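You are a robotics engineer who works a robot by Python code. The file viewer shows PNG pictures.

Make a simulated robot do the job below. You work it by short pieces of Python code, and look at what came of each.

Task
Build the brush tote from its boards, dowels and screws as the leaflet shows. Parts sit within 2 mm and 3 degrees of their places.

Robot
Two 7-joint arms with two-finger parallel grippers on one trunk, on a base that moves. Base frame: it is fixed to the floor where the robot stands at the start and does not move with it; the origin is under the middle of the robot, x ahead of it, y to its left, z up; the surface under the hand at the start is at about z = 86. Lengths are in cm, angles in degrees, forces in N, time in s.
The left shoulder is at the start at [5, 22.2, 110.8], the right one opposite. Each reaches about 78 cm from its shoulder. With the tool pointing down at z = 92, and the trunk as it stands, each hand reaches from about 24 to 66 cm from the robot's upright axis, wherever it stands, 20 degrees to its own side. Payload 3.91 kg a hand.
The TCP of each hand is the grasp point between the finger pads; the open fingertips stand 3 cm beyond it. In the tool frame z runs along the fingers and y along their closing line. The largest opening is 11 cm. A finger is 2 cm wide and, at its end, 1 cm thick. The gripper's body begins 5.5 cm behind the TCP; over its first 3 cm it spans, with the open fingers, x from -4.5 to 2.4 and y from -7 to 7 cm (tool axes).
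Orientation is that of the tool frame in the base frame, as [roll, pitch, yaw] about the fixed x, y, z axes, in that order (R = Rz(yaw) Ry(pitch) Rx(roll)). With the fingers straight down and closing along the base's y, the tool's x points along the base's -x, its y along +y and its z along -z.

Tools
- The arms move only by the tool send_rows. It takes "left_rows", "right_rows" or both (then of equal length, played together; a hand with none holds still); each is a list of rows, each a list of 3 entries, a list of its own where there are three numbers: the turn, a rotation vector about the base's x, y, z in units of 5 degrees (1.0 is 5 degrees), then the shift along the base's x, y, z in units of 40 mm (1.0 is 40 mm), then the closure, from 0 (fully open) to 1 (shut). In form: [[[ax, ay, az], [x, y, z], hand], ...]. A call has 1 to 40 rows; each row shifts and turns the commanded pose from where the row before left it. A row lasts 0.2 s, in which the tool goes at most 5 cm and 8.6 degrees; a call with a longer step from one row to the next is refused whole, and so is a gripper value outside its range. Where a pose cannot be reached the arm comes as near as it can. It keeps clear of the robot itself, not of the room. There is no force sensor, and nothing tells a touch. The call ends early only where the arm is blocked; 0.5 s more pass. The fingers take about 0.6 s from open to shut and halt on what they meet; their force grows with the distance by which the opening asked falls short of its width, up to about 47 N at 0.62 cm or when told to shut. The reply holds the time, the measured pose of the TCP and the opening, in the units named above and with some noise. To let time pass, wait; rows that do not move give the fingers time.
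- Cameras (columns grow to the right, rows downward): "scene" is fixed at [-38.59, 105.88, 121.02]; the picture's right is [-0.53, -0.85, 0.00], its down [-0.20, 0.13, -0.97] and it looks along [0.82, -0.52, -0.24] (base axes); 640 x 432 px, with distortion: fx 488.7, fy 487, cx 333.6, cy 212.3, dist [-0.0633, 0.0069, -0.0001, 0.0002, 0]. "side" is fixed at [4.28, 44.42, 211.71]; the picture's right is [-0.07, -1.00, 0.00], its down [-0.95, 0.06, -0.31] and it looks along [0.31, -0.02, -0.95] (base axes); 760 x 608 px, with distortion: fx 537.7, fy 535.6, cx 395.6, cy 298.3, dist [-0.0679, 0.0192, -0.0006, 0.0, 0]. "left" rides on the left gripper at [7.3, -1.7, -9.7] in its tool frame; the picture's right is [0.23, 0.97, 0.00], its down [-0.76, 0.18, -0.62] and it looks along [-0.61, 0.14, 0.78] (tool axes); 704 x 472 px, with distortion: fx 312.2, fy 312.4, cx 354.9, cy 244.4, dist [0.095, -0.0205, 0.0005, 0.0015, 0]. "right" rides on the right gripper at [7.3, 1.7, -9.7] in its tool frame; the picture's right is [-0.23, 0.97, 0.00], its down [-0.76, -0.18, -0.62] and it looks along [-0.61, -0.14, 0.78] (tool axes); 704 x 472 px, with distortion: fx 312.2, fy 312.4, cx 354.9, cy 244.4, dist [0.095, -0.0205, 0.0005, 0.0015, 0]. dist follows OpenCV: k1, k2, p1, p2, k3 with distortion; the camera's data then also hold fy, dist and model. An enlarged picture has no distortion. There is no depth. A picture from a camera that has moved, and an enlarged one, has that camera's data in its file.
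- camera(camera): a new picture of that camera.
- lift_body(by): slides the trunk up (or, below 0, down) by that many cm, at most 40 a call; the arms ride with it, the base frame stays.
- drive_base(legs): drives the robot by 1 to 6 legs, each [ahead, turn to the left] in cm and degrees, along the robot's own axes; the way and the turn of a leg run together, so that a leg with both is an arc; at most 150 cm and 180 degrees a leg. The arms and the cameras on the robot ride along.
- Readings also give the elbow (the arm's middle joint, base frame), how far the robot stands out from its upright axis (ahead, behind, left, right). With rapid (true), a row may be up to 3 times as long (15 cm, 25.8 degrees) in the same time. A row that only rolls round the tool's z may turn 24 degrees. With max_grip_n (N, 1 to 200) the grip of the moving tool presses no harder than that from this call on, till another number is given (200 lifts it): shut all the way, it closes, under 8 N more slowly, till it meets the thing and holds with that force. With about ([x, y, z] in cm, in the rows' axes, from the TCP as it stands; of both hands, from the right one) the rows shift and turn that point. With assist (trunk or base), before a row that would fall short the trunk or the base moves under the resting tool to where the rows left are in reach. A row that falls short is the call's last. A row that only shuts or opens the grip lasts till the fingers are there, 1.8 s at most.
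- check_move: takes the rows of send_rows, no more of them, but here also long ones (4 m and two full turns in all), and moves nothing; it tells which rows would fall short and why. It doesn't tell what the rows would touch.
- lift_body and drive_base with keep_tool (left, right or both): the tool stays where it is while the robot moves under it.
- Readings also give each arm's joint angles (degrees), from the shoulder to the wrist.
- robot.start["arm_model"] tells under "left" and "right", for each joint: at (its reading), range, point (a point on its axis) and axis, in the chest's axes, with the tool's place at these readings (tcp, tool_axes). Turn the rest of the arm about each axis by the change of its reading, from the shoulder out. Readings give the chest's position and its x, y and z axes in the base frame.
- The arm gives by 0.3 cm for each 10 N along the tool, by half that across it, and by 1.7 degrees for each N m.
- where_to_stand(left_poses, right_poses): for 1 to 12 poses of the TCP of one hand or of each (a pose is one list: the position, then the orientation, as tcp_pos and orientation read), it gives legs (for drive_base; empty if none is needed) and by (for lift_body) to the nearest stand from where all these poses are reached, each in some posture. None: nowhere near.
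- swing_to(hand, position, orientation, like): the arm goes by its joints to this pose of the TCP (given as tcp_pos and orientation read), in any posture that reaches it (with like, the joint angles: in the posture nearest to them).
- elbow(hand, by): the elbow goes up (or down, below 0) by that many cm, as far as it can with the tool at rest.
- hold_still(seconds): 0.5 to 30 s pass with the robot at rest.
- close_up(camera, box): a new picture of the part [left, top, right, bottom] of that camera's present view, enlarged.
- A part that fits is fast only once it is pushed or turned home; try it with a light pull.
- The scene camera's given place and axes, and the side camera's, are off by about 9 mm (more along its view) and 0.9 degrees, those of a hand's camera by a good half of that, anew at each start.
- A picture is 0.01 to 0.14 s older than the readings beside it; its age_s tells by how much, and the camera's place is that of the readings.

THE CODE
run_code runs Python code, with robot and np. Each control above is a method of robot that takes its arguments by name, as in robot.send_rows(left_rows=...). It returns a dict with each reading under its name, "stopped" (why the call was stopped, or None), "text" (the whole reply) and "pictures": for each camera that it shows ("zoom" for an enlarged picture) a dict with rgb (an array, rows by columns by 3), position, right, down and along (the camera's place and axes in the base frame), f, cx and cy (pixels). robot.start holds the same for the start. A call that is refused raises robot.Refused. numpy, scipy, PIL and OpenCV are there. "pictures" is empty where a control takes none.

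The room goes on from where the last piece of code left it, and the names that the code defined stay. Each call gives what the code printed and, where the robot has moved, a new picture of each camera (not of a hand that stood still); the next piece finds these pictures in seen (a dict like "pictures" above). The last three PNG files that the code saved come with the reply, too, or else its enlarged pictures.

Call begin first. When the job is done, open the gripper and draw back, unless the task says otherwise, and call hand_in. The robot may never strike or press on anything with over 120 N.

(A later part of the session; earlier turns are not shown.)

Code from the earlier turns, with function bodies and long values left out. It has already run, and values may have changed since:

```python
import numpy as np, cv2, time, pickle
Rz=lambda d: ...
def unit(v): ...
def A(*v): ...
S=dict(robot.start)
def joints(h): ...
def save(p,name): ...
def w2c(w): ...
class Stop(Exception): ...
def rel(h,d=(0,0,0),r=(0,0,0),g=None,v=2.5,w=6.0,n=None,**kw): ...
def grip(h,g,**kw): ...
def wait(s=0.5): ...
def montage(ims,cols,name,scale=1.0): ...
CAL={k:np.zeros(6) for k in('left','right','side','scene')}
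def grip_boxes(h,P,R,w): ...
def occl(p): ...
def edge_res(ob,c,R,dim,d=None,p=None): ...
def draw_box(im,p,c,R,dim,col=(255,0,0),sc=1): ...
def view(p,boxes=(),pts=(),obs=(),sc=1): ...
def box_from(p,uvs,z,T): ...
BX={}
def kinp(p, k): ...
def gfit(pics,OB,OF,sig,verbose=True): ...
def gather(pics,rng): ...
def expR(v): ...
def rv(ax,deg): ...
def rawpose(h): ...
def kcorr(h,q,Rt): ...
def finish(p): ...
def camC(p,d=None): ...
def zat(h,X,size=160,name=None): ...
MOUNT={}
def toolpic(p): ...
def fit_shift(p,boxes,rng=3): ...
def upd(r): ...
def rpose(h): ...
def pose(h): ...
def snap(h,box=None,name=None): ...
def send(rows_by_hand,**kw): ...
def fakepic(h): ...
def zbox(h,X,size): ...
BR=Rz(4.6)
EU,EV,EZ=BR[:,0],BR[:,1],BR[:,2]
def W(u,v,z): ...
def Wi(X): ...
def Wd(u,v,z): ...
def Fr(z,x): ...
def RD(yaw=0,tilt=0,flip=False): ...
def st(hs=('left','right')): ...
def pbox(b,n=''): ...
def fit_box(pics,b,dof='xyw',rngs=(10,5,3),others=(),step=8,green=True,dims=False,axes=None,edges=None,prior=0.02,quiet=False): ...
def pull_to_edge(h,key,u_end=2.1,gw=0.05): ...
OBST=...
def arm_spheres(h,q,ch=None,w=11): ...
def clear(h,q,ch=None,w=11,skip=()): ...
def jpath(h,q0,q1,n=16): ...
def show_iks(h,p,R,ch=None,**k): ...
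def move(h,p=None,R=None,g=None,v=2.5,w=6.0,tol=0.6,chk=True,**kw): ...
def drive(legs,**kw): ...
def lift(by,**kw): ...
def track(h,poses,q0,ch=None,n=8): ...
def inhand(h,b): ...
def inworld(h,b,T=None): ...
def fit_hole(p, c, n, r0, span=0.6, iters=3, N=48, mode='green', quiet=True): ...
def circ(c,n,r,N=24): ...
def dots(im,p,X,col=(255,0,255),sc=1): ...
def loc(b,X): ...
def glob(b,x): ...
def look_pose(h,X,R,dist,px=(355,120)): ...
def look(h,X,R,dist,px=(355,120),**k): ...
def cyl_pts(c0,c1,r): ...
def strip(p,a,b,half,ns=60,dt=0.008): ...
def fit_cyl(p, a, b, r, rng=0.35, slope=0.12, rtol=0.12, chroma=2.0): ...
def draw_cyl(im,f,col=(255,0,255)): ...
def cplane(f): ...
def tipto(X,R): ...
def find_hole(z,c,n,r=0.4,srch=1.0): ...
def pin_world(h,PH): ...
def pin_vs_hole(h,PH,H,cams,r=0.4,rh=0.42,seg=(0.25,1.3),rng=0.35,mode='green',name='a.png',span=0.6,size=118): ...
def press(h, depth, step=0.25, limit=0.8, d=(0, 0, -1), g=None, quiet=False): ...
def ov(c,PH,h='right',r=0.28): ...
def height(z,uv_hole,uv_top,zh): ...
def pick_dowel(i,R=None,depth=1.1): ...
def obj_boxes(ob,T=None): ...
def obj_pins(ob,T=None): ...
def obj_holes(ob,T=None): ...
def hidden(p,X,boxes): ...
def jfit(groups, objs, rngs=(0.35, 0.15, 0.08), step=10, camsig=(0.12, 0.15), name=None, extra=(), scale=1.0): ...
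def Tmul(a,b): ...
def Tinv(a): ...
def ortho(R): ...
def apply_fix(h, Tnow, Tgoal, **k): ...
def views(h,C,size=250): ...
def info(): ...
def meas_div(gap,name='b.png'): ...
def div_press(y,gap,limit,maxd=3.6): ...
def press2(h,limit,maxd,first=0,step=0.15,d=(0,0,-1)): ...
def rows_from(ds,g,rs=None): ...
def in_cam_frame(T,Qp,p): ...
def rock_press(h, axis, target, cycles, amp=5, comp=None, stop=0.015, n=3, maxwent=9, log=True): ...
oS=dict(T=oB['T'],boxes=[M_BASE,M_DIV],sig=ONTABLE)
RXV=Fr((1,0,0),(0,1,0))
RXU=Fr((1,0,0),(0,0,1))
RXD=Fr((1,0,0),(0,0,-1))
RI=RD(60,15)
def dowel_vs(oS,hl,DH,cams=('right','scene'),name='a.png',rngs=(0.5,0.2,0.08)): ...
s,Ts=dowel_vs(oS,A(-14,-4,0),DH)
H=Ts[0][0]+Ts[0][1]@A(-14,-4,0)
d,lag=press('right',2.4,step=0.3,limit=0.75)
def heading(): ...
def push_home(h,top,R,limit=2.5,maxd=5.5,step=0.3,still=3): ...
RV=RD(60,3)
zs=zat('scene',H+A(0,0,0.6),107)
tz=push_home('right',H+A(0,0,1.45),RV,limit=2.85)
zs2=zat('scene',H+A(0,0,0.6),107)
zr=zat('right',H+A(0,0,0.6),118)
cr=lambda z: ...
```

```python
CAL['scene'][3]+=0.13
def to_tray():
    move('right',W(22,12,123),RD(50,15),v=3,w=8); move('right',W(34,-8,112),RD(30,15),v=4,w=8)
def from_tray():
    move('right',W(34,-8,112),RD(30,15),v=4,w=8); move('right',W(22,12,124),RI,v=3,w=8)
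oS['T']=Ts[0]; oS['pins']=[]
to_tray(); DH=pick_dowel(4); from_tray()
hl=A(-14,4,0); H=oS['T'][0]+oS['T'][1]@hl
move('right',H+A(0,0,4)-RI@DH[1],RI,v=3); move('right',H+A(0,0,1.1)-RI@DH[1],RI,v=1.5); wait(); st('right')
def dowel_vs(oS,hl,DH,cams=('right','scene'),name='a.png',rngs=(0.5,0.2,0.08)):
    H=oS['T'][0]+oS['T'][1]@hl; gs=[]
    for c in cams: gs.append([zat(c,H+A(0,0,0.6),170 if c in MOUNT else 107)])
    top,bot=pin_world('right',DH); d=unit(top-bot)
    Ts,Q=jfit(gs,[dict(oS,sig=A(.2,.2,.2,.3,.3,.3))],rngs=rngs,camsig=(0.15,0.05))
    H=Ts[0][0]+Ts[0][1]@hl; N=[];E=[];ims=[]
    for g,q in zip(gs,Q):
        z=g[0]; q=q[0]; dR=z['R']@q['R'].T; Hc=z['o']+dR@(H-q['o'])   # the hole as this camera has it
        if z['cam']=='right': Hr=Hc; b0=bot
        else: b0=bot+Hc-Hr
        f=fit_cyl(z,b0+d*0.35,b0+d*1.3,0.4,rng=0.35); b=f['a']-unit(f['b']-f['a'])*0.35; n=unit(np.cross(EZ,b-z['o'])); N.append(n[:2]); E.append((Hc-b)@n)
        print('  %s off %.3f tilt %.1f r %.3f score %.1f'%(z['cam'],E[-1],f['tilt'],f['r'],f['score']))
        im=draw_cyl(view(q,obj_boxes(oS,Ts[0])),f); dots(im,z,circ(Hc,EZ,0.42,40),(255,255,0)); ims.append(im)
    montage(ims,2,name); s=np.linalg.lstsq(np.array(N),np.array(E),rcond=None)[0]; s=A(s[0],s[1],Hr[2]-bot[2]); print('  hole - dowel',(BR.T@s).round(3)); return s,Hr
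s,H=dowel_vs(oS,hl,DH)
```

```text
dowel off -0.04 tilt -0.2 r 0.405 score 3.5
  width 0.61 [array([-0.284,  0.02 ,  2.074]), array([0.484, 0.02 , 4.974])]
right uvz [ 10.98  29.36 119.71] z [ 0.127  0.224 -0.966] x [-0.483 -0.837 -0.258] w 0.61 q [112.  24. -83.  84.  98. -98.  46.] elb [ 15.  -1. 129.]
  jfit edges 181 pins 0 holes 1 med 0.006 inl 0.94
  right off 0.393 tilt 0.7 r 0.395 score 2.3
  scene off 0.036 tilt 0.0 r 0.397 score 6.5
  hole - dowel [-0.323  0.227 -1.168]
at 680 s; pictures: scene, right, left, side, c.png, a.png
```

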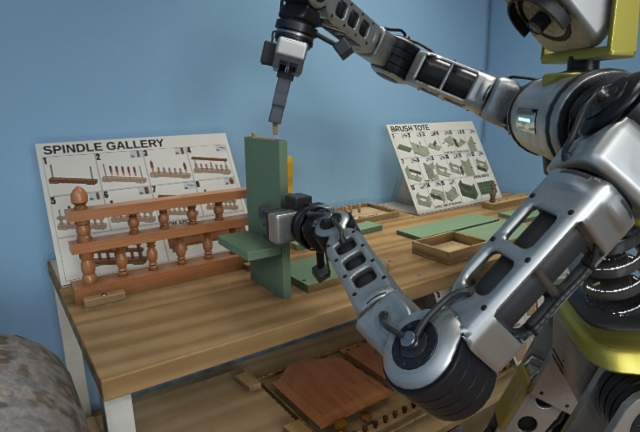

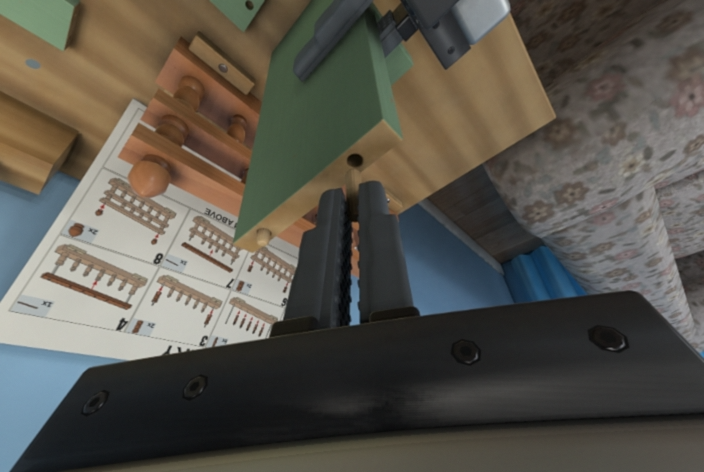

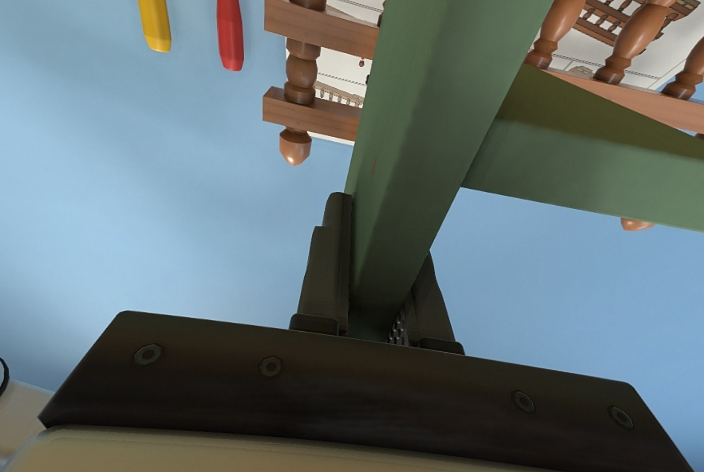

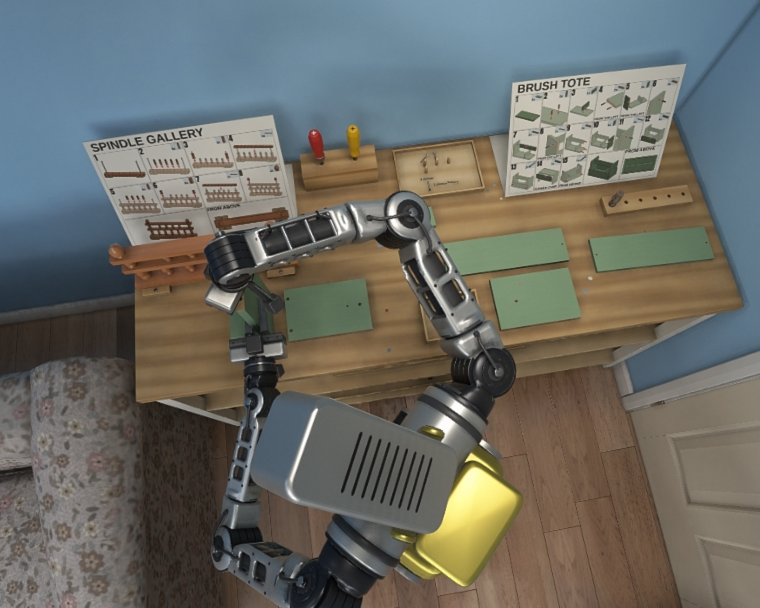

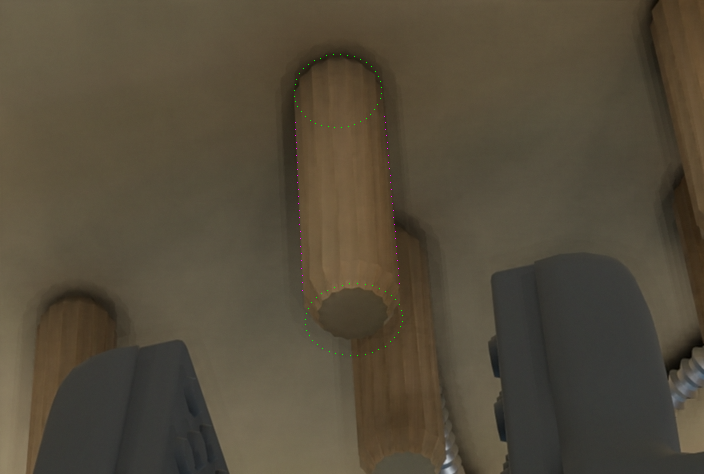

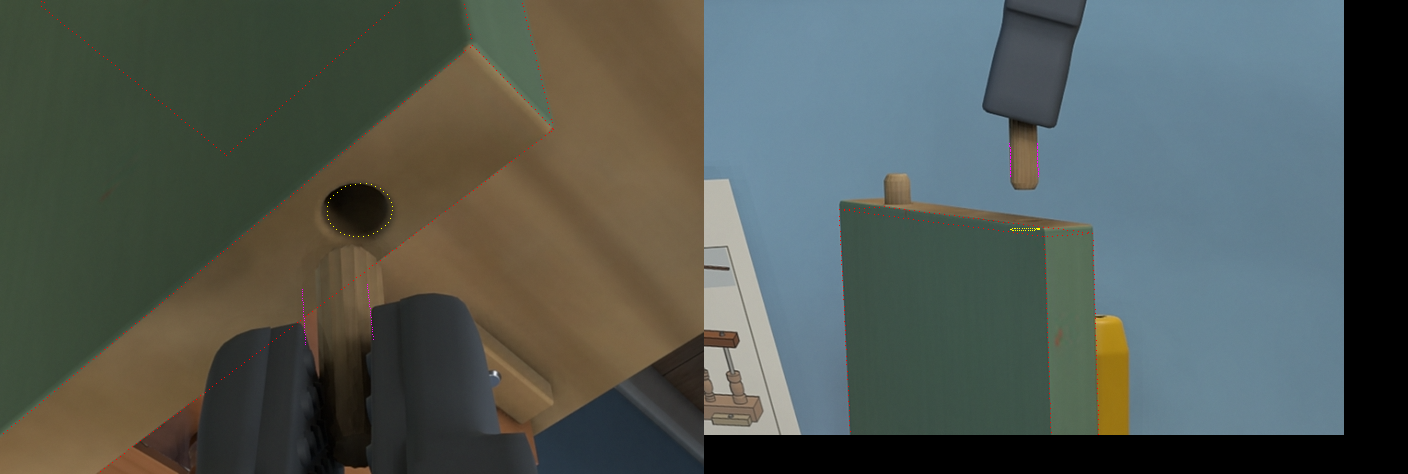

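```python
import inspect
import types
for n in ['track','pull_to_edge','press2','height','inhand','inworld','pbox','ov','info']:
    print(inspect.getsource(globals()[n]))
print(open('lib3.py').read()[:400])
st(); print(DH,H,hl); print({k:(v if k!='T' else (Wi(v[0]),v[1].round(3))) for k,v in oS.items()}); print(OBST); print(list(BX))
```

```text
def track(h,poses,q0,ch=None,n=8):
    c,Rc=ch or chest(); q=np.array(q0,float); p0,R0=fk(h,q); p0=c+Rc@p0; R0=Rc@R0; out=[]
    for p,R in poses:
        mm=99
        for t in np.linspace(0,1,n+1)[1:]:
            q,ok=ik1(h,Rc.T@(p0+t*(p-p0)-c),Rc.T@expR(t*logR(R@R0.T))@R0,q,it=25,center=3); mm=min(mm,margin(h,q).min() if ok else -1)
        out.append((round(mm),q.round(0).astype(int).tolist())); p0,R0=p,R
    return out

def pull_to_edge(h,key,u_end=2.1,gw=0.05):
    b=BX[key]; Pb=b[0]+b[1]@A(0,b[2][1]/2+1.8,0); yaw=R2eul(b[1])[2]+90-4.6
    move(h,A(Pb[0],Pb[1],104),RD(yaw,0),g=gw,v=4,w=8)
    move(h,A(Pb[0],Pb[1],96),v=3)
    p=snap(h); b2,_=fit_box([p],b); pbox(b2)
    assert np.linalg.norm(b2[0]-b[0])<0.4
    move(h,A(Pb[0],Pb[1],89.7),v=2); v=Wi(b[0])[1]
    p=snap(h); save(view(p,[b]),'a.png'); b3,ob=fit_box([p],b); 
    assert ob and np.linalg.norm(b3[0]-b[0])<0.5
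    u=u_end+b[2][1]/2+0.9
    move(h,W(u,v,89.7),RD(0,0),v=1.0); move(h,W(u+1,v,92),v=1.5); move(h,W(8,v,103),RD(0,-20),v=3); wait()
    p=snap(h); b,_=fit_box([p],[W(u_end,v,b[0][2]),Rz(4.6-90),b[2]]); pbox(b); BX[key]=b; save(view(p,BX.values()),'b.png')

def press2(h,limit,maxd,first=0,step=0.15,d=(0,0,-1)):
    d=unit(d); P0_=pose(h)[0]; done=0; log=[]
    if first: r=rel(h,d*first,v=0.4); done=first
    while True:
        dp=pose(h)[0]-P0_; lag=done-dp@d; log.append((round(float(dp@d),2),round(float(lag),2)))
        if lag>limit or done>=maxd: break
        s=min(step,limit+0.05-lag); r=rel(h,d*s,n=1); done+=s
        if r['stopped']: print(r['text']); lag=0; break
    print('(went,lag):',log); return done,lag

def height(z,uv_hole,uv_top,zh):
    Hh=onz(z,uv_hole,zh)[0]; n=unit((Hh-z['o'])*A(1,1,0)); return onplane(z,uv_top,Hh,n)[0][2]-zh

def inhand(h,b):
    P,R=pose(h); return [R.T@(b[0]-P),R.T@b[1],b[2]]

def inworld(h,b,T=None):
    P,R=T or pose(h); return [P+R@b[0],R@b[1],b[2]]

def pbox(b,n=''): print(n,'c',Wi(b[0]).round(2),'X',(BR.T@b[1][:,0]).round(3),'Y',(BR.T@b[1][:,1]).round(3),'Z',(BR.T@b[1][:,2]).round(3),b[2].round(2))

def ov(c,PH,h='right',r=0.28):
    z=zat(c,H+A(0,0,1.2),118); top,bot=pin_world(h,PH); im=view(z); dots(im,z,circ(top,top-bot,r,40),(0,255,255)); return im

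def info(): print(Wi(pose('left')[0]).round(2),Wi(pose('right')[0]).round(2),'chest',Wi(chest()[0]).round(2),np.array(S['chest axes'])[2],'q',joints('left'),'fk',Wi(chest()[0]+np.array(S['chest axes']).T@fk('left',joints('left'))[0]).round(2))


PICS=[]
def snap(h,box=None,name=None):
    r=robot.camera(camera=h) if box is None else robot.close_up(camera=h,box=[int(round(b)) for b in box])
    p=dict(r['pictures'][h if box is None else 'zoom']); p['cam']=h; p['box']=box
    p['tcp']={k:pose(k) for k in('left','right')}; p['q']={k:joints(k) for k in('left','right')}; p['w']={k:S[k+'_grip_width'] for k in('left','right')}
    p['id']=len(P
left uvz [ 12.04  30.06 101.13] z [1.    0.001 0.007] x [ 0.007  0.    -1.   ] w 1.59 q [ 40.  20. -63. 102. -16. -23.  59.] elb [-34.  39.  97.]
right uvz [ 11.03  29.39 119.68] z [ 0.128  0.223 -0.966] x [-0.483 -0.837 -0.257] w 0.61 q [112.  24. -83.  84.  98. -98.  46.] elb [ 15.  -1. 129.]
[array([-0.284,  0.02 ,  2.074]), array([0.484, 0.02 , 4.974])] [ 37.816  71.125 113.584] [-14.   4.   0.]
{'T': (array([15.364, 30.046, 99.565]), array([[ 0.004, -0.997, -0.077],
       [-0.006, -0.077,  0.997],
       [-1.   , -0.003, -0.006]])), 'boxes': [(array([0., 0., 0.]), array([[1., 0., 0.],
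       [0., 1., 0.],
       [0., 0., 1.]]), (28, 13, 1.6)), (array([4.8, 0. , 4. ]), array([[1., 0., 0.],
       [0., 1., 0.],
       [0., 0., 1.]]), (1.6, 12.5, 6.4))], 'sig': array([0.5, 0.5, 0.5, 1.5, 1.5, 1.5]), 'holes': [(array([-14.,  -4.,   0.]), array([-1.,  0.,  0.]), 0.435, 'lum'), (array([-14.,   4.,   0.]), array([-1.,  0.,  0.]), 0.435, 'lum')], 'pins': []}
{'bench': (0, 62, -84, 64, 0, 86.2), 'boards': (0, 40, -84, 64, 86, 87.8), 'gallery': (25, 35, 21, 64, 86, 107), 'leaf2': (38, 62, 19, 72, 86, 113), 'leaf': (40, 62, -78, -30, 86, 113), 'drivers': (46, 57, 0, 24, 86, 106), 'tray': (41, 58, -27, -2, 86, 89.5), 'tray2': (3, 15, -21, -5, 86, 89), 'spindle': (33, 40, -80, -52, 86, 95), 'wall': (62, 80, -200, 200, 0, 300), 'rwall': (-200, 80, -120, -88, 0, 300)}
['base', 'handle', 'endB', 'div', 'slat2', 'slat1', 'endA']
at 680 s; pictures: none, as the robot has not moved
```

```python
def dowel_vs(oS,hl,DH,cams=('right','scene'),name='a.png',rngs=(0.5,0.2,0.08),seg=(0.35,1.1)):
    H=oS['T'][0]+oS['T'][1]@hl; gs=[]
    for c in cams: gs.append([zat(c,H+A(0,0,0.6),170 if c in MOUNT else 107)])
    top,bot=pin_world('right',DH); d=unit(top-bot)
    Ts,Q=jfit(gs,[dict(oS,sig=A(.2,.2,.2,.3,.3,.3))],rngs=rngs,camsig=(0.15,0.05))
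    H=Ts[0][0]+Ts[0][1]@hl; N=[];E=[];ims=[]
    for g,q in zip(gs,Q):
        z=g[0]; q=q[0]; dR=z['R']@q['R'].T; Hc=z['o']+dR@(H-q['o'])   # the hole as this camera has it
        if z['cam']=='right': Hr=Hc; b0=bot
        else: b0=bot+Hc-Hr
        f=fit_cyl(z,b0+d*seg[0],b0+d*seg[1],0.4,rng=0.08 if z['cam']=='right' else 0.35,slope=0.05,rtol=0.06); b=f['a']-unit(f['b']-f['a'])*seg[0]; n=unit(np.cross(EZ,b-z['o'])); N.append(n[:2]); E.append((Hc-b)@n)
        print('  %s off %.3f tilt %.1f r %.3f score %.1f shift %.2f'%(z['cam'],E[-1],f['tilt'],f['r'],f['score'],f['off']))
        im=draw_cyl(view(q,obj_boxes(oS,Ts[0])),f); dots(im,z,circ(Hc,EZ,0.42,40),(255,255,0)); ims.append(im)
    montage(ims,2,name); s=np.linalg.lstsq(np.array(N),np.array(E),rcond=None)[0]; s=A(s[0],s[1],Hr[2]-bot[2]); print('  hole - dowel',(BR.T@s).round(3)); return s,Hr
s,Hr=dowel_vs(oS,hl,DH)
```

```text
jfit edges 180 pins 0 holes 1 med 0.006 inl 0.94
  right off 0.215 tilt -0.1 r 0.405 score 2.2 shift -0.02
  scene off 0.035 tilt -0.1 r 0.397 score 6.6 shift 0.11
  hole - dowel [-0.166  0.136 -1.179]
at 680 s; pictures: a.png
```

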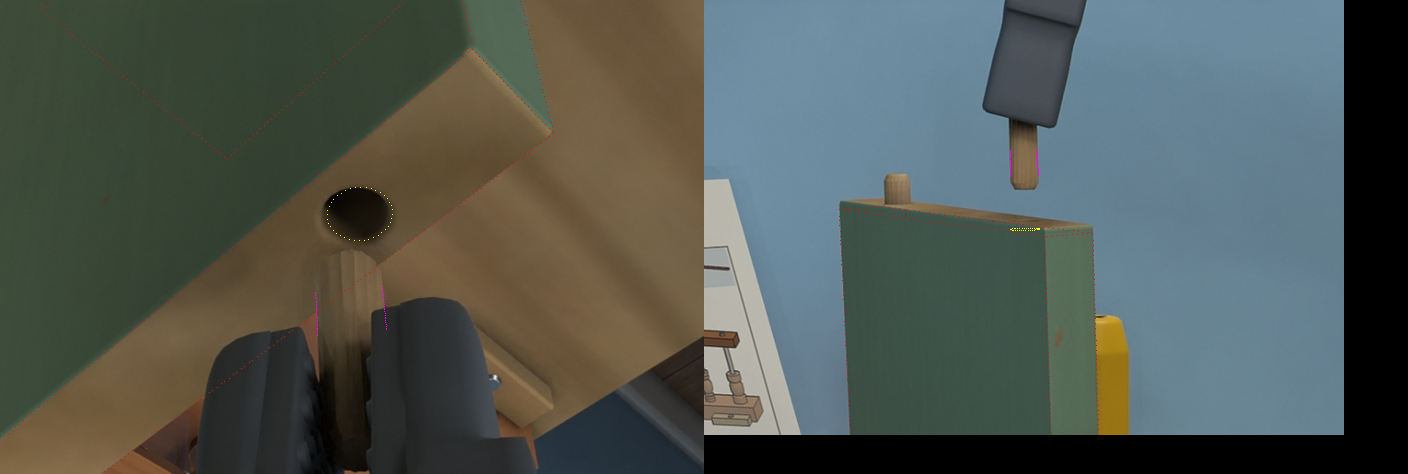

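```python
rel('right',(s[0],s[1],-0.6),v=0.5); wait()
s,Hr=dowel_vs(oS,hl,DH)
```

```text
jfit edges 166 pins 0 holes 0 med 0.006 inl 0.99
  right off 0.044 tilt -0.7 r 0.406 score 2.0 shift -0.03
  scene off 0.109 tilt -0.0 r 0.396 score 6.9 shift 0.09
  hole - dowel [ 0.033  0.107 -0.515]
at 681 s; pictures: scene, right, left, side, a.png
```

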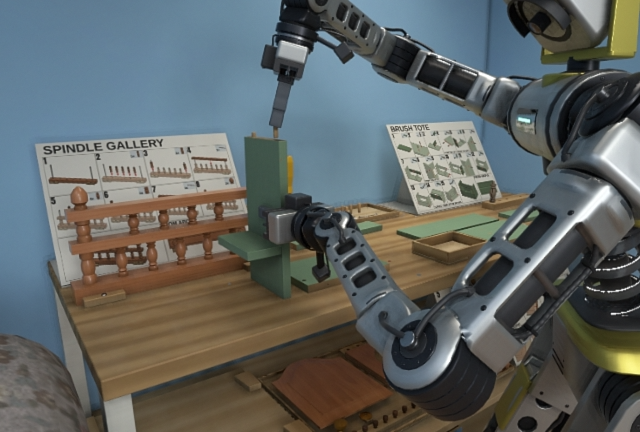

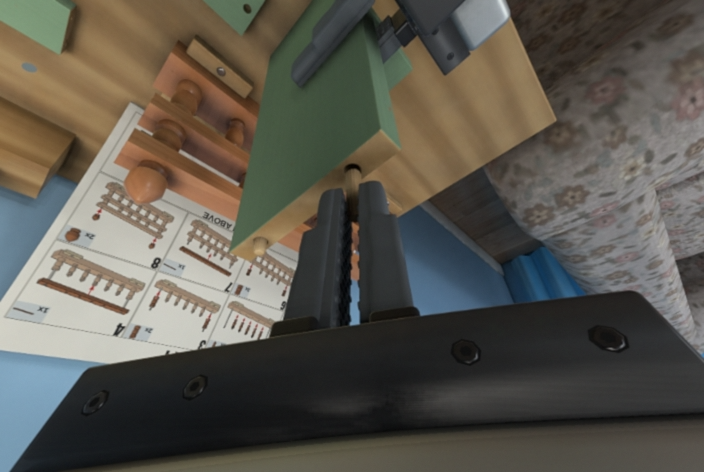

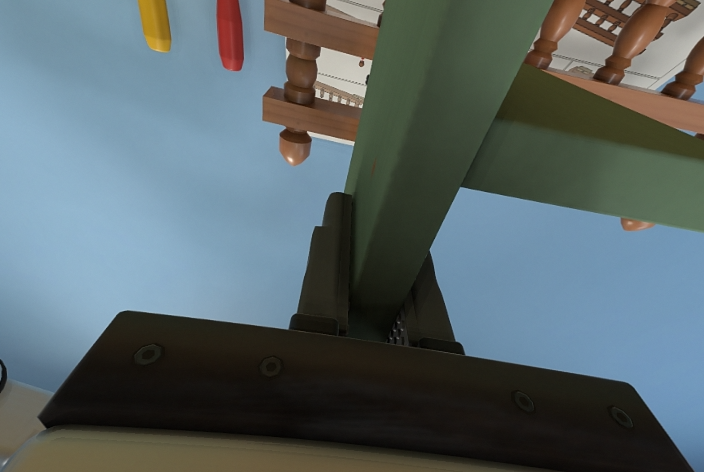

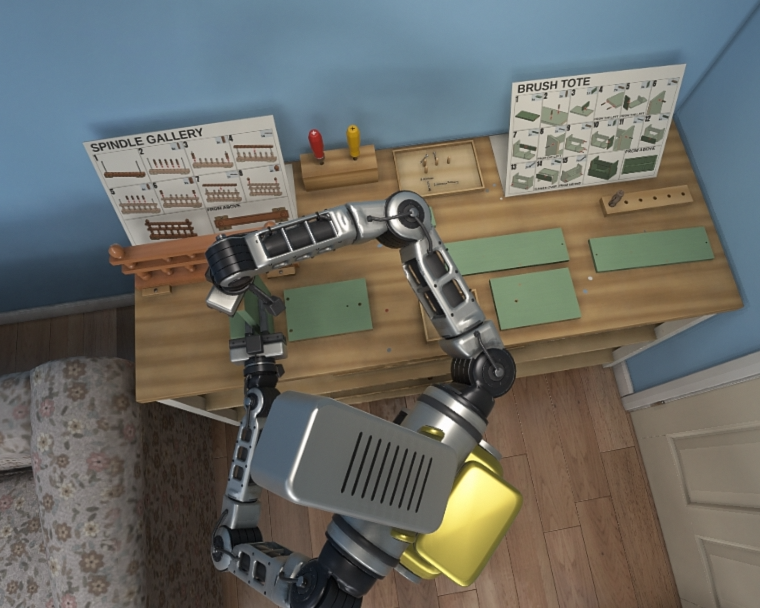

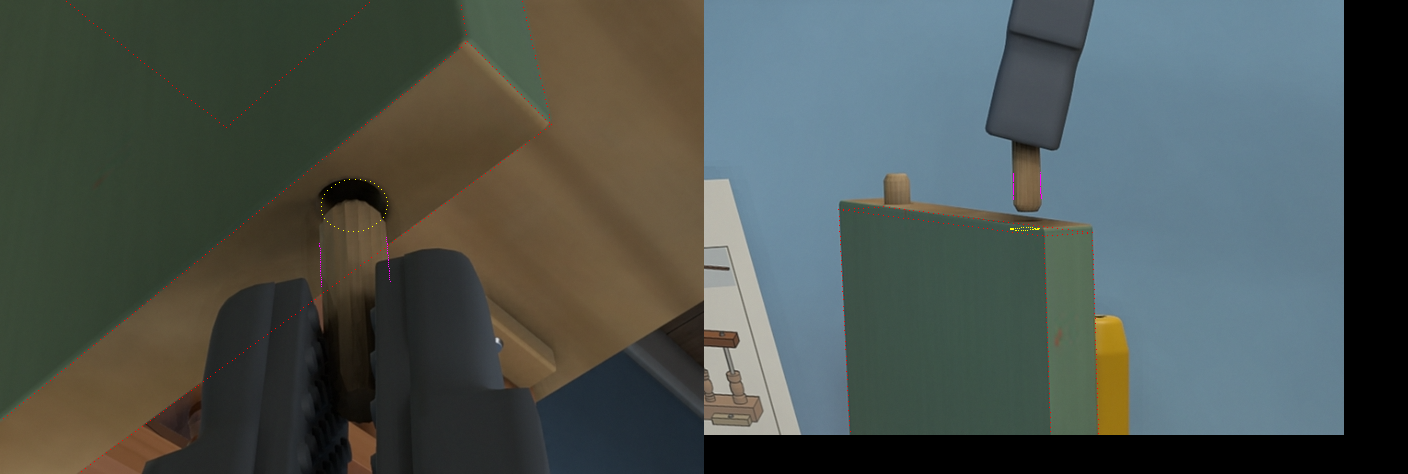

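```python
rel('right',(s[0]*0.85,s[1]*0.85,-0.2),v=0.5); wait()
s,Hr=dowel_vs(oS,hl,DH,seg=(0.4,1.1)); H=Hr
if np.hypot(s[0],s[1])<0.09:
    done,lag=press('right',2.0,step=0.25,limit=0.75)
    rel('right',(0,0,max(0,lag-0.1)),v=0.4); wait()
    z1=zat('scene',H+A(0,0,1),107); z2=zat('right',H+A(0,0,0.6),170); montage([z1,z2],2,'b.png')
    print(pin_world('right',DH)[1][2]-H[2])
```

```text
jfit edges 167 pins 0 holes 0 med 0.006 inl 0.98
  right off 0.025 tilt -0.6 r 0.406 score 2.1 shift -0.03
  scene off -0.004 tilt 0.1 r 0.395 score 6.5 shift 0.14
  hole - dowel [-0.025  0.009 -0.349]
press (sent,lag): [(0.25, -0.13), (0.5, 0.12), (0.75, 0.13), (1.0, 0.25), (1.25, 0.41), (1.5, 0.56), (1.75, 0.69), (2.0, 0.84)] side [-0.15 -0.1   0.  ]
-0.839851300908748
at 687 s; pictures: scene, right, left, side, a.png, b.png
```

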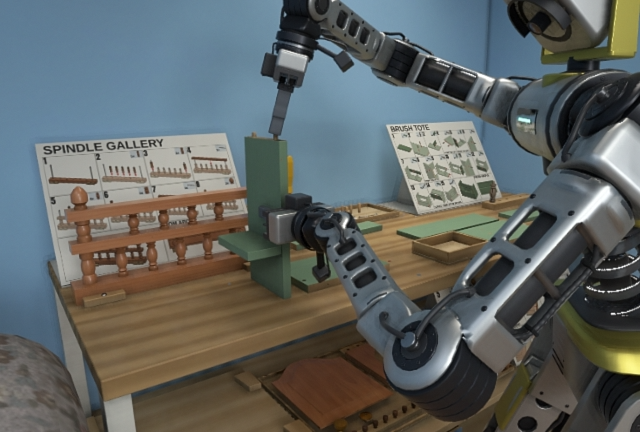

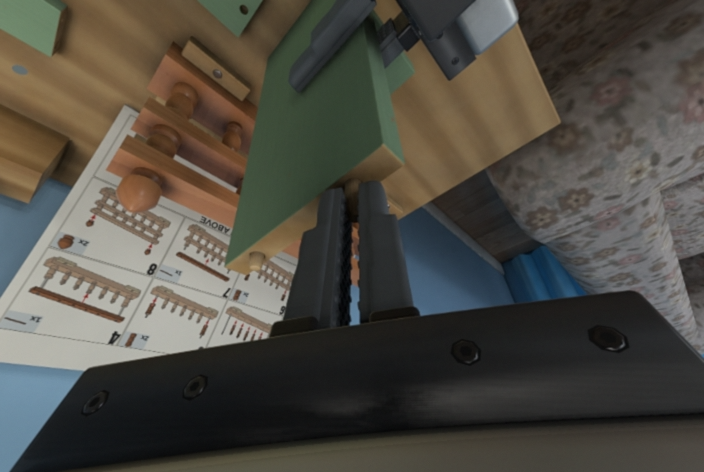

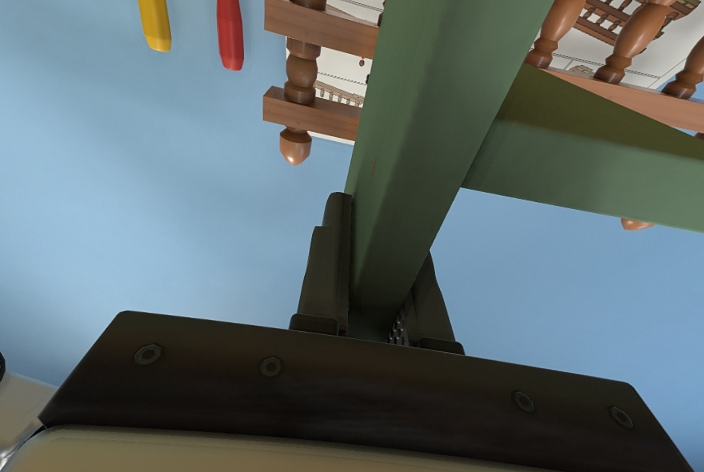

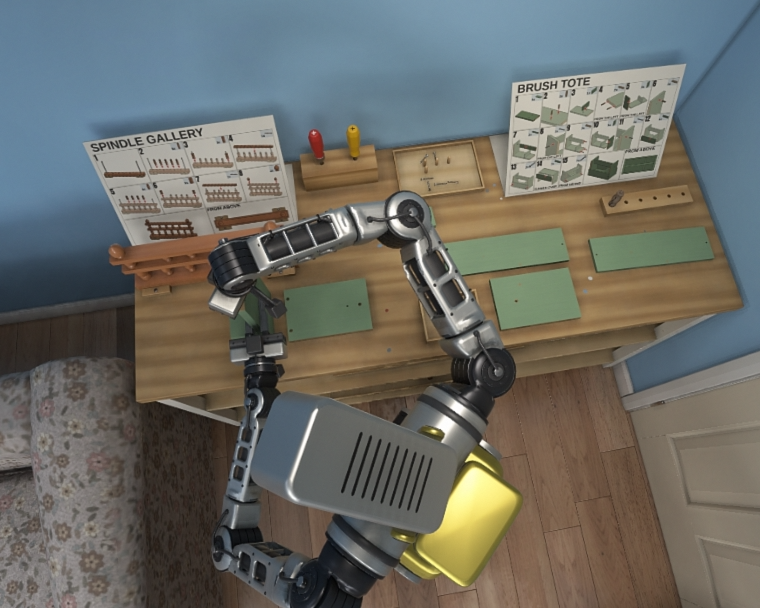

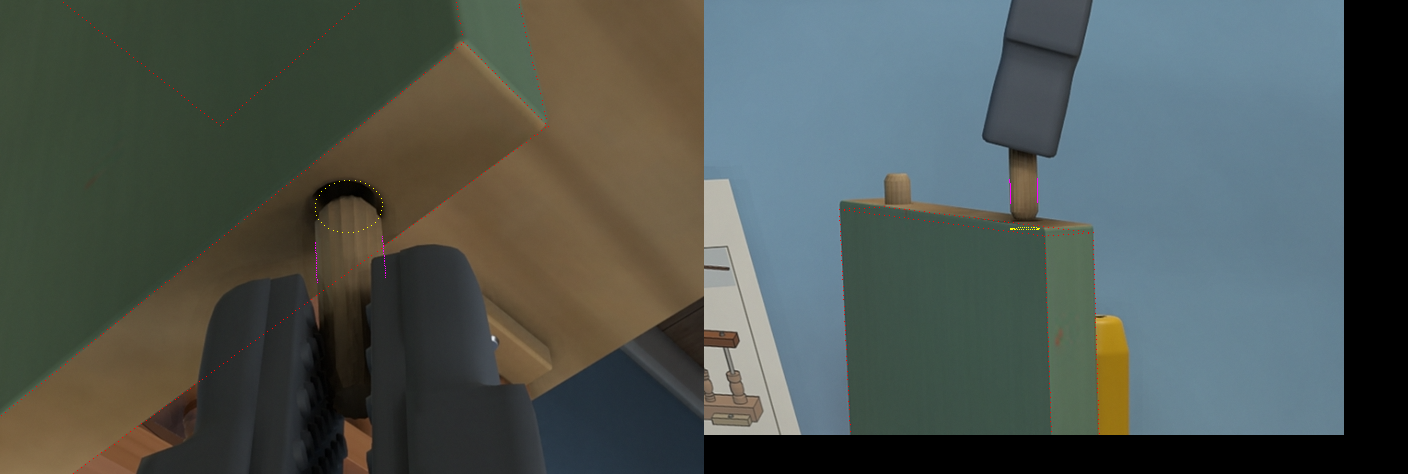

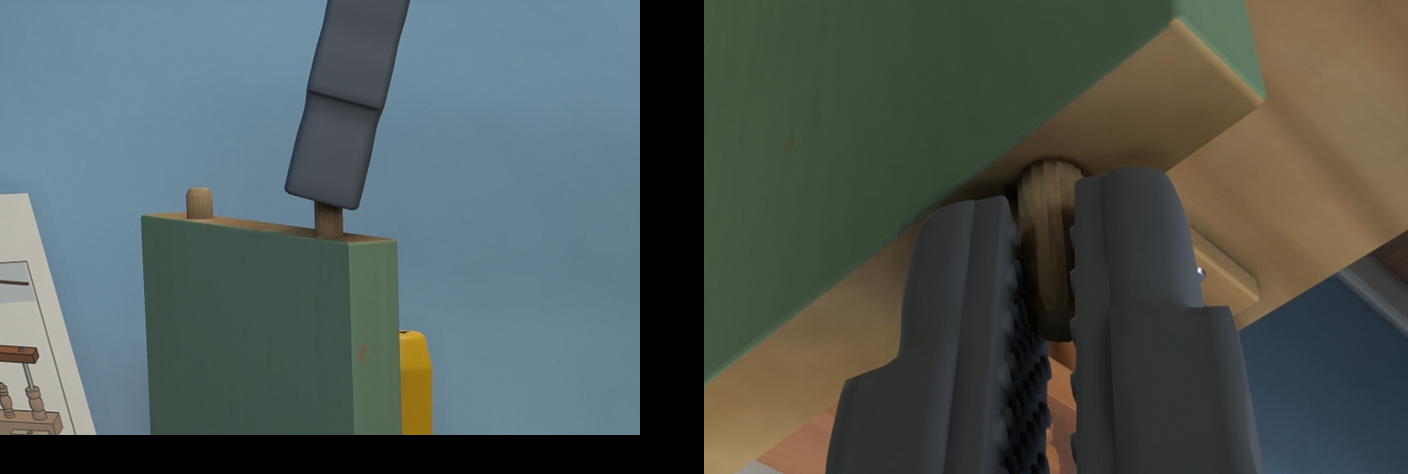

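```python
grip('right',w2c(2.2)); rel('right',(0,0,2.5),v=1)
top=H+A(0,0,2.2)
tz=push_home('right',top,RV,limit=2.85)
print(tz-H[2]); wait()
z1=zat('scene',H+A(0,0,1),107); z2=zat('right',H+A(0,0,0.6),170); montage([z1,z2],2,'b.png')
```

```text
(went,lag) [(0.1, 0.2), (0.1, 0.5), (0.11, 0.79), (0.29, 0.91), (0.28, 1.22), (0.45, 1.35), (0.65, 1.45), (0.67, 1.73), (0.85, 1.85), (0.94, 2.06), (1.11, 2.19), (1.27, 2.33), (1.3, 2.6), (1.4, 2.8), (1.4, 2.9)]
1.157000631064676
at 701 s; pictures: scene, right, left, side, b.png
```

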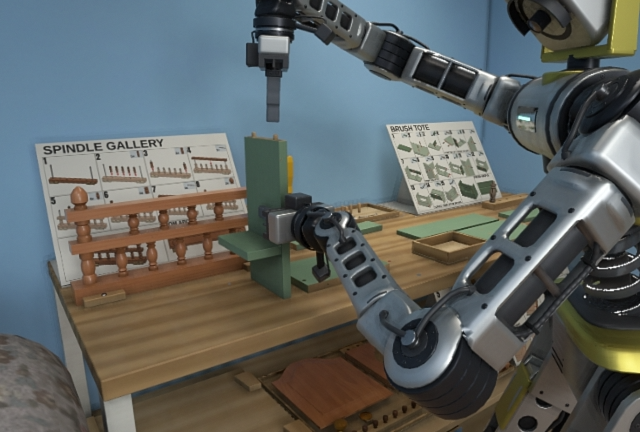

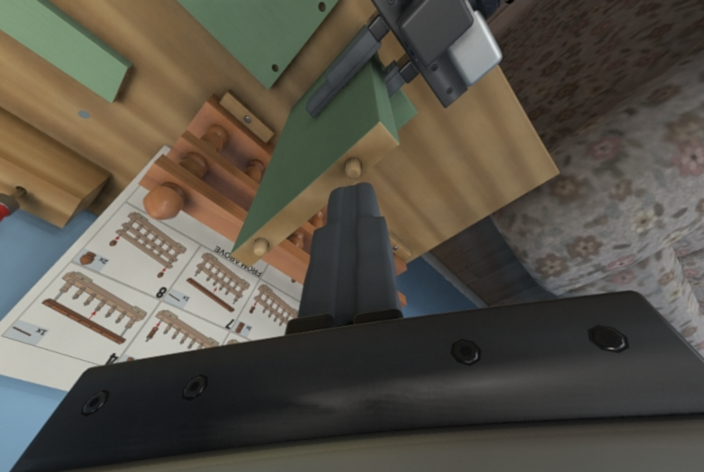

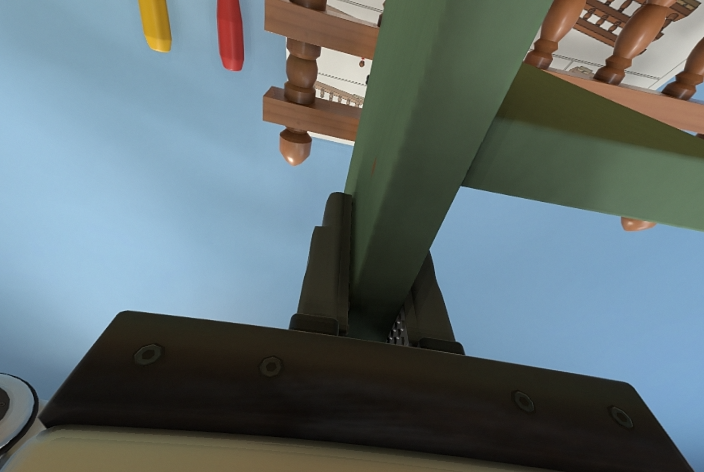

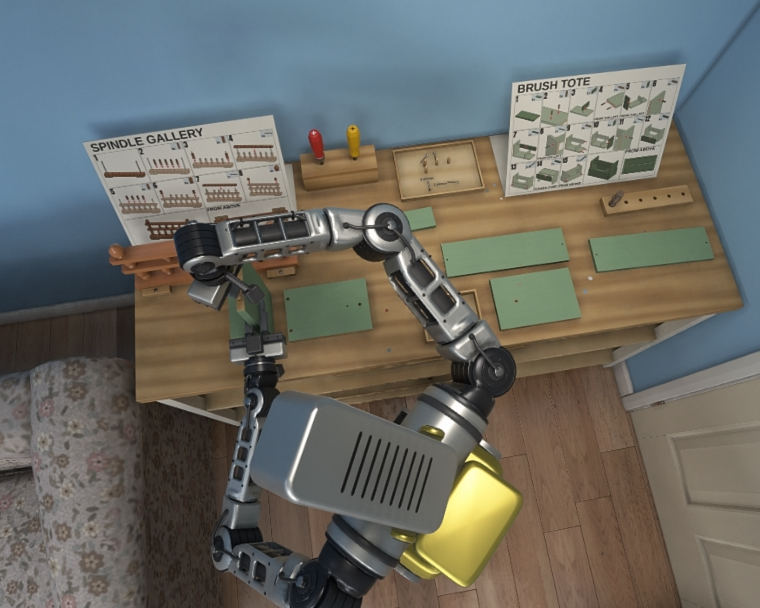

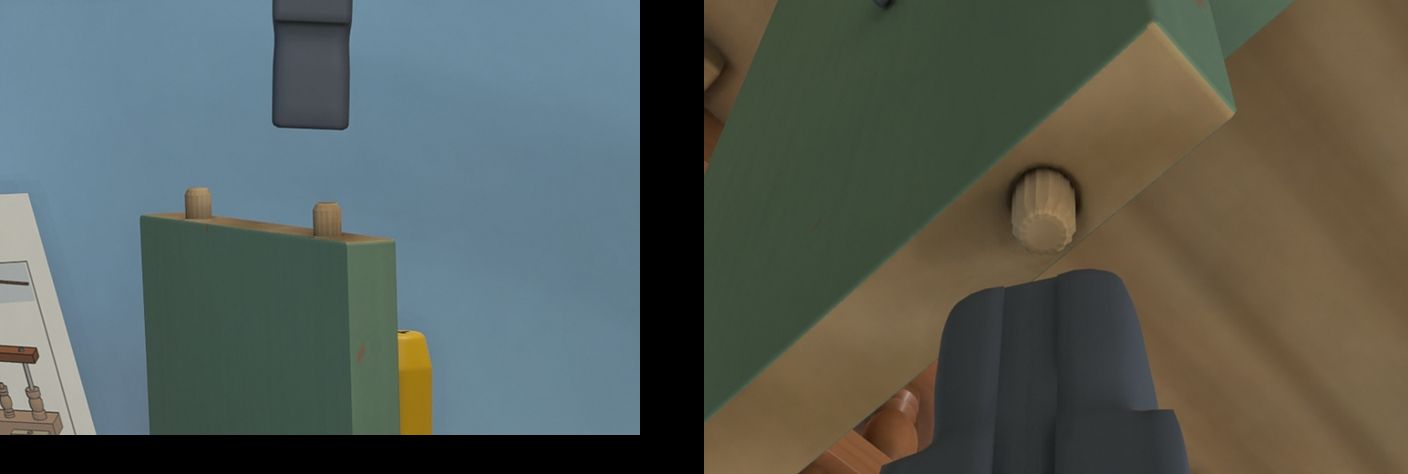

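```python
im=np.asarray(z1['rgb']); a=cv2.resize(im[175:235,170:230],None,fx=10,fy=10,interpolation=cv2.INTER_CUBIC); b=cv2.resize(im[190:250,298:358],None,fx=10,fy=10,interpolation=cv2.INTER_CUBIC)
montage([a,b],2,'a.png')
for X in (H,H+8*EU): print(z1['f']/((X-z1['o'])@z1['R'][:,2]))
```

```text
34.473442817130646
32.0840077206173
at 701 s; pictures: a.png
```

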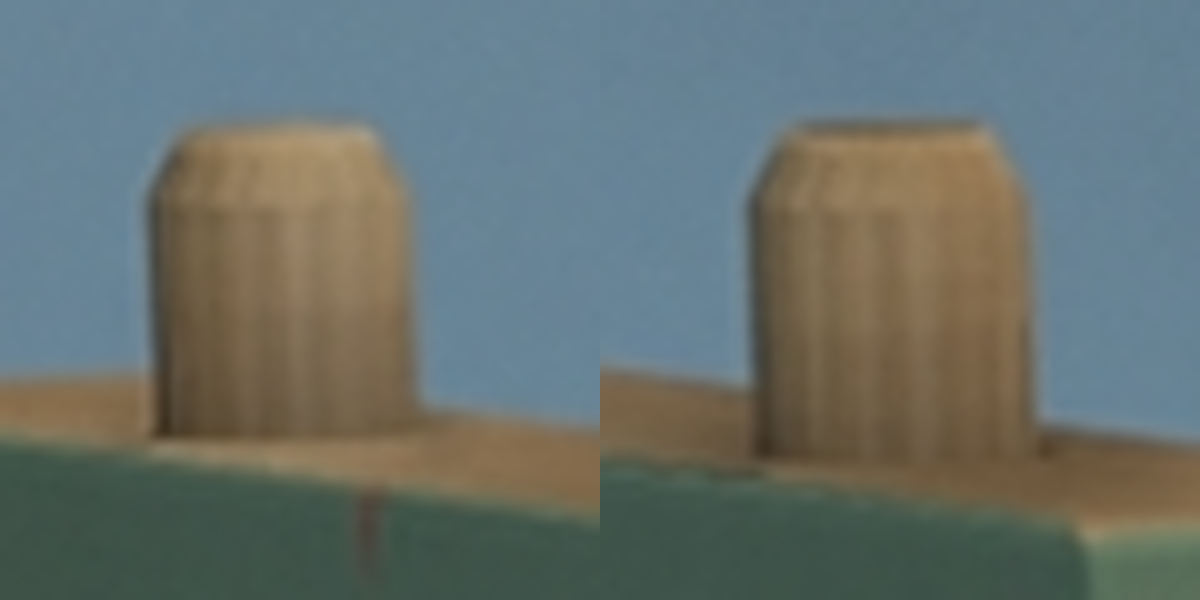

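```python
rel('right',(0,0,3),v=2)
move('right',W(22,8,124),RD(55,10),v=3,w=8)
move('right',W(18,-2,110),RD(60,10),v=3,w=8)
pbox(BX['endA']); print(Wi(oS['T'][0]),BR.T@oS['T'][1]); print(Tmul(Tinv(pose('left')),oS['T']))
for y in (60,75,90):
    print(y); show_iks('right',tipto(W(15,9,92),RD(y,10)),RD(y,10))
print(track('left',[(W(12,28,107.5),RXD),(W(12,27,107.5),RXV),(W(11.7,25,107),RXU),(W(11.7,24.9,100.7),RXU)],joints('left')))
print(BR.T@RXD,BR.T@RXV,BR.T@RXU)
```

```text
c [15.18 15.74 86.95] X [ 0. -1.  0.] Y [1. 0. 0.] Z [0. 0. 1.] [20.  13.   1.6]
[15.364 30.046 99.565] [[ 0.003 -1.     0.003]
 [-0.006  0.003  1.   ]
 [-1.    -0.003 -0.006]]
(array([ 1.554, -0.001,  3.28 ]), array([[ 1.   , -0.003,  0.006],
       [-0.006,  0.004,  1.   ],
       [-0.003, -1.   ,  0.004]]))
60
   margin 17 [ 57.  67. -63. 127.  72. -87.  42.] elbow [ 17. -23. 112.] clear (4.1, 'boards', 12) path (4.1, 'boards', 12)
   margin 17 [ 82.  69. -91. 127.  76. -78.  44.] elbow [ 18. -23. 116.] clear (4.1, 'boards', 12) path (4.1, 'boards', 12)
   margin 17 [  65.   68.  -71.  127. -107.   84. -138.] elbow [ 17. -23. 113.] clear (4.1, 'boards', 12) path (4.1, 'boards', 12)
   margin 17 [-45. 129.  25. 127.  88. -47.  49.] elbow [ 16. -18. 130.] clear (4.1, 'boards', 14) path (4.1, 'boards', 14)
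   margin 17 [  90.   69.  -99.  127. -103.   75. -135.] elbow [ 18. -23. 118.] clear (4.1, 'boards', 12) path (4.1, 'boards', 12)
75
   margin 18 [ 53.  68. -58. 126.  74. -87.  24.] elbow [ 17. -23. 111.] clear (4.1, 'boards', 12) path (4.1, 'boards', 12)
   margin 18 [ 81.  71. -90. 126.  79. -76.  27.] elbow [ 17. -23. 116.] clear (4.1, 'boards', 12) path (4.1, 'boards', 12)
   margin 18 [-44. 128.  24. 126.  92. -45.  29.] elbow [ 16. -18. 130.] clear (4.1, 'boards', 14) path (4.1, 'boards', 14)
   margin 18 [  91.   70. -100.  126. -100.   73. -153.] elbow [ 18. -23. 118.] clear (4.1, 'boards', 14) path (4.1, 'boards', 14)
   margin 17 [  66.   70.  -72.  126. -104.   82. -155.] elbow [ 17. -23. 114.] clear (4.1, 'boards', 12) path (4.1, 'boards', 12)
90
   margin 19 [ 49.  67. -52. 125.  76. -88.   7.] elbow [ 16. -23. 110.] clear (4.1, 'boards', 12) path (4.1, 'boards', 12)
   margin 19 [ 81.  71. -89. 125.  82. -76.   9.] elbow [ 17. -23. 116.] clear (4.1, 'boards', 14) path (4.1, 'boards', 14)
   margin 19 [-44. 127.  24. 125.  97. -45.   9.] elbow [ 16. -19. 130.] clear (4.1, 'boards', 14) path (4.1, 'boards', 14)
   margin 1 [  91.   71. -101.  125.  -97.   72. -171.] elbow [ 18. -23. 118.] clear (4.1, 'boards', 14) path (4.1, 'boards', 14)
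   margin 0 [  69.   70.  -75.  125. -100.   80. -172.] elbow [ 17. -24. 114.] clear (4.1, 'boards', 12) path (4.1, 'boards', 12)
[(34, [48, 19, -65, 110, -8, -35, 57]), (34, [75, 23, -94, 110, -22, -44, 7]), (33, [92, 16, -114, 111, -24, -55, -62]), (33, [72, 18, -105, 105, -35, -49, -71])]
[[ 0. -0.  1.]
 [ 0.  1. -0.]
 [-1.  0.  0.]] [[-0.  0.  1.]
 [ 1.  0. -0.]
 [ 0.  1.  0.]] [[ 0.  0.  1.]
 [ 0. -1. -0.]
 [ 1.  0.  0.]]
at 706 s; pictures: scene, right, left, side
```

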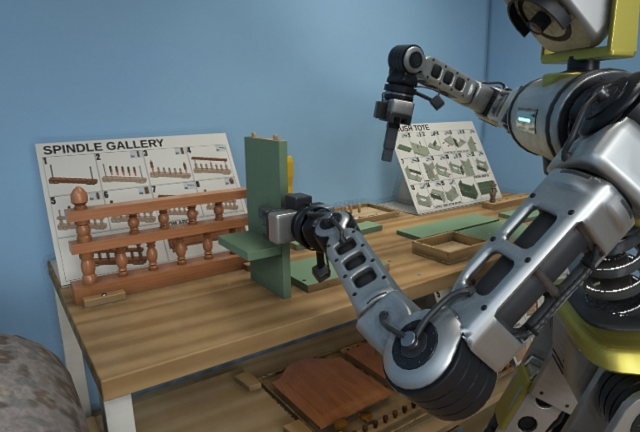

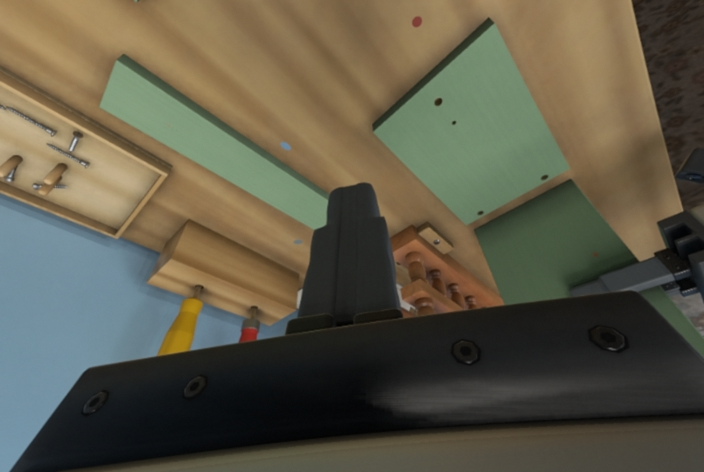

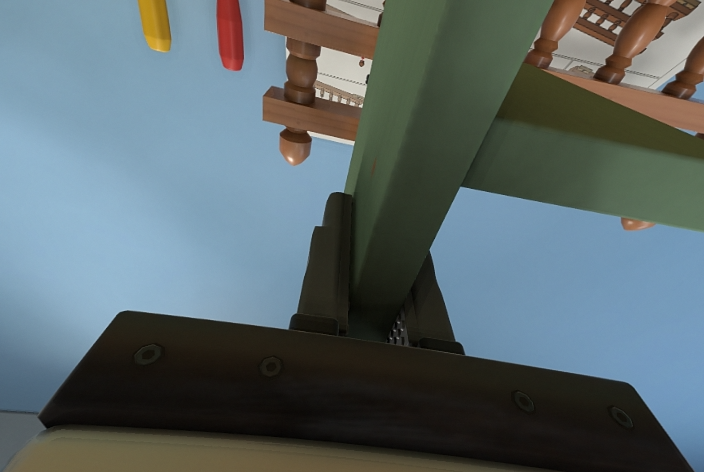

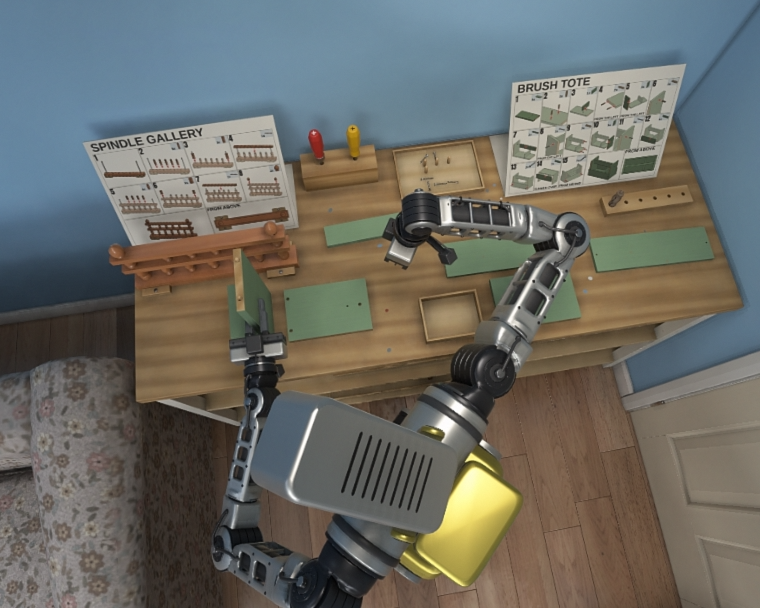

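```python
move('left',W(11.7,29,107.8),RXD,v=1.5)
move('left',W(11.5,27.5,108),RXV,v=1.5,w=5)
move('left',W(11.7,24.9,107),RXU,v=1.5,w=5)
move('left',W(11.7,24.9,103.6),RXU,v=1.2)
RC=RD(80,10)
move('right',tipto(W(15.2,8,92.5),RC),RC,v=2.5); wait(); st()
```

```text
left uvz [ 11.55  24.8  103.46] z [1.    0.003 0.003] x [-0.003 -0.002  1.   ] w 1.59 q [  97.    8. -128.  108.  -29.  -62.  -47.] elb [-22.  42. 121.]
right uvz [15.13  7.4  95.34] z [ 0.03   0.162 -0.986] x [-0.171 -0.971 -0.165] w 0.0 q [  96.   72. -106.  126.   81.  -71.   20.] elb [ 18. -24. 119.]
at 720 s; pictures: scene, right, left, side
```

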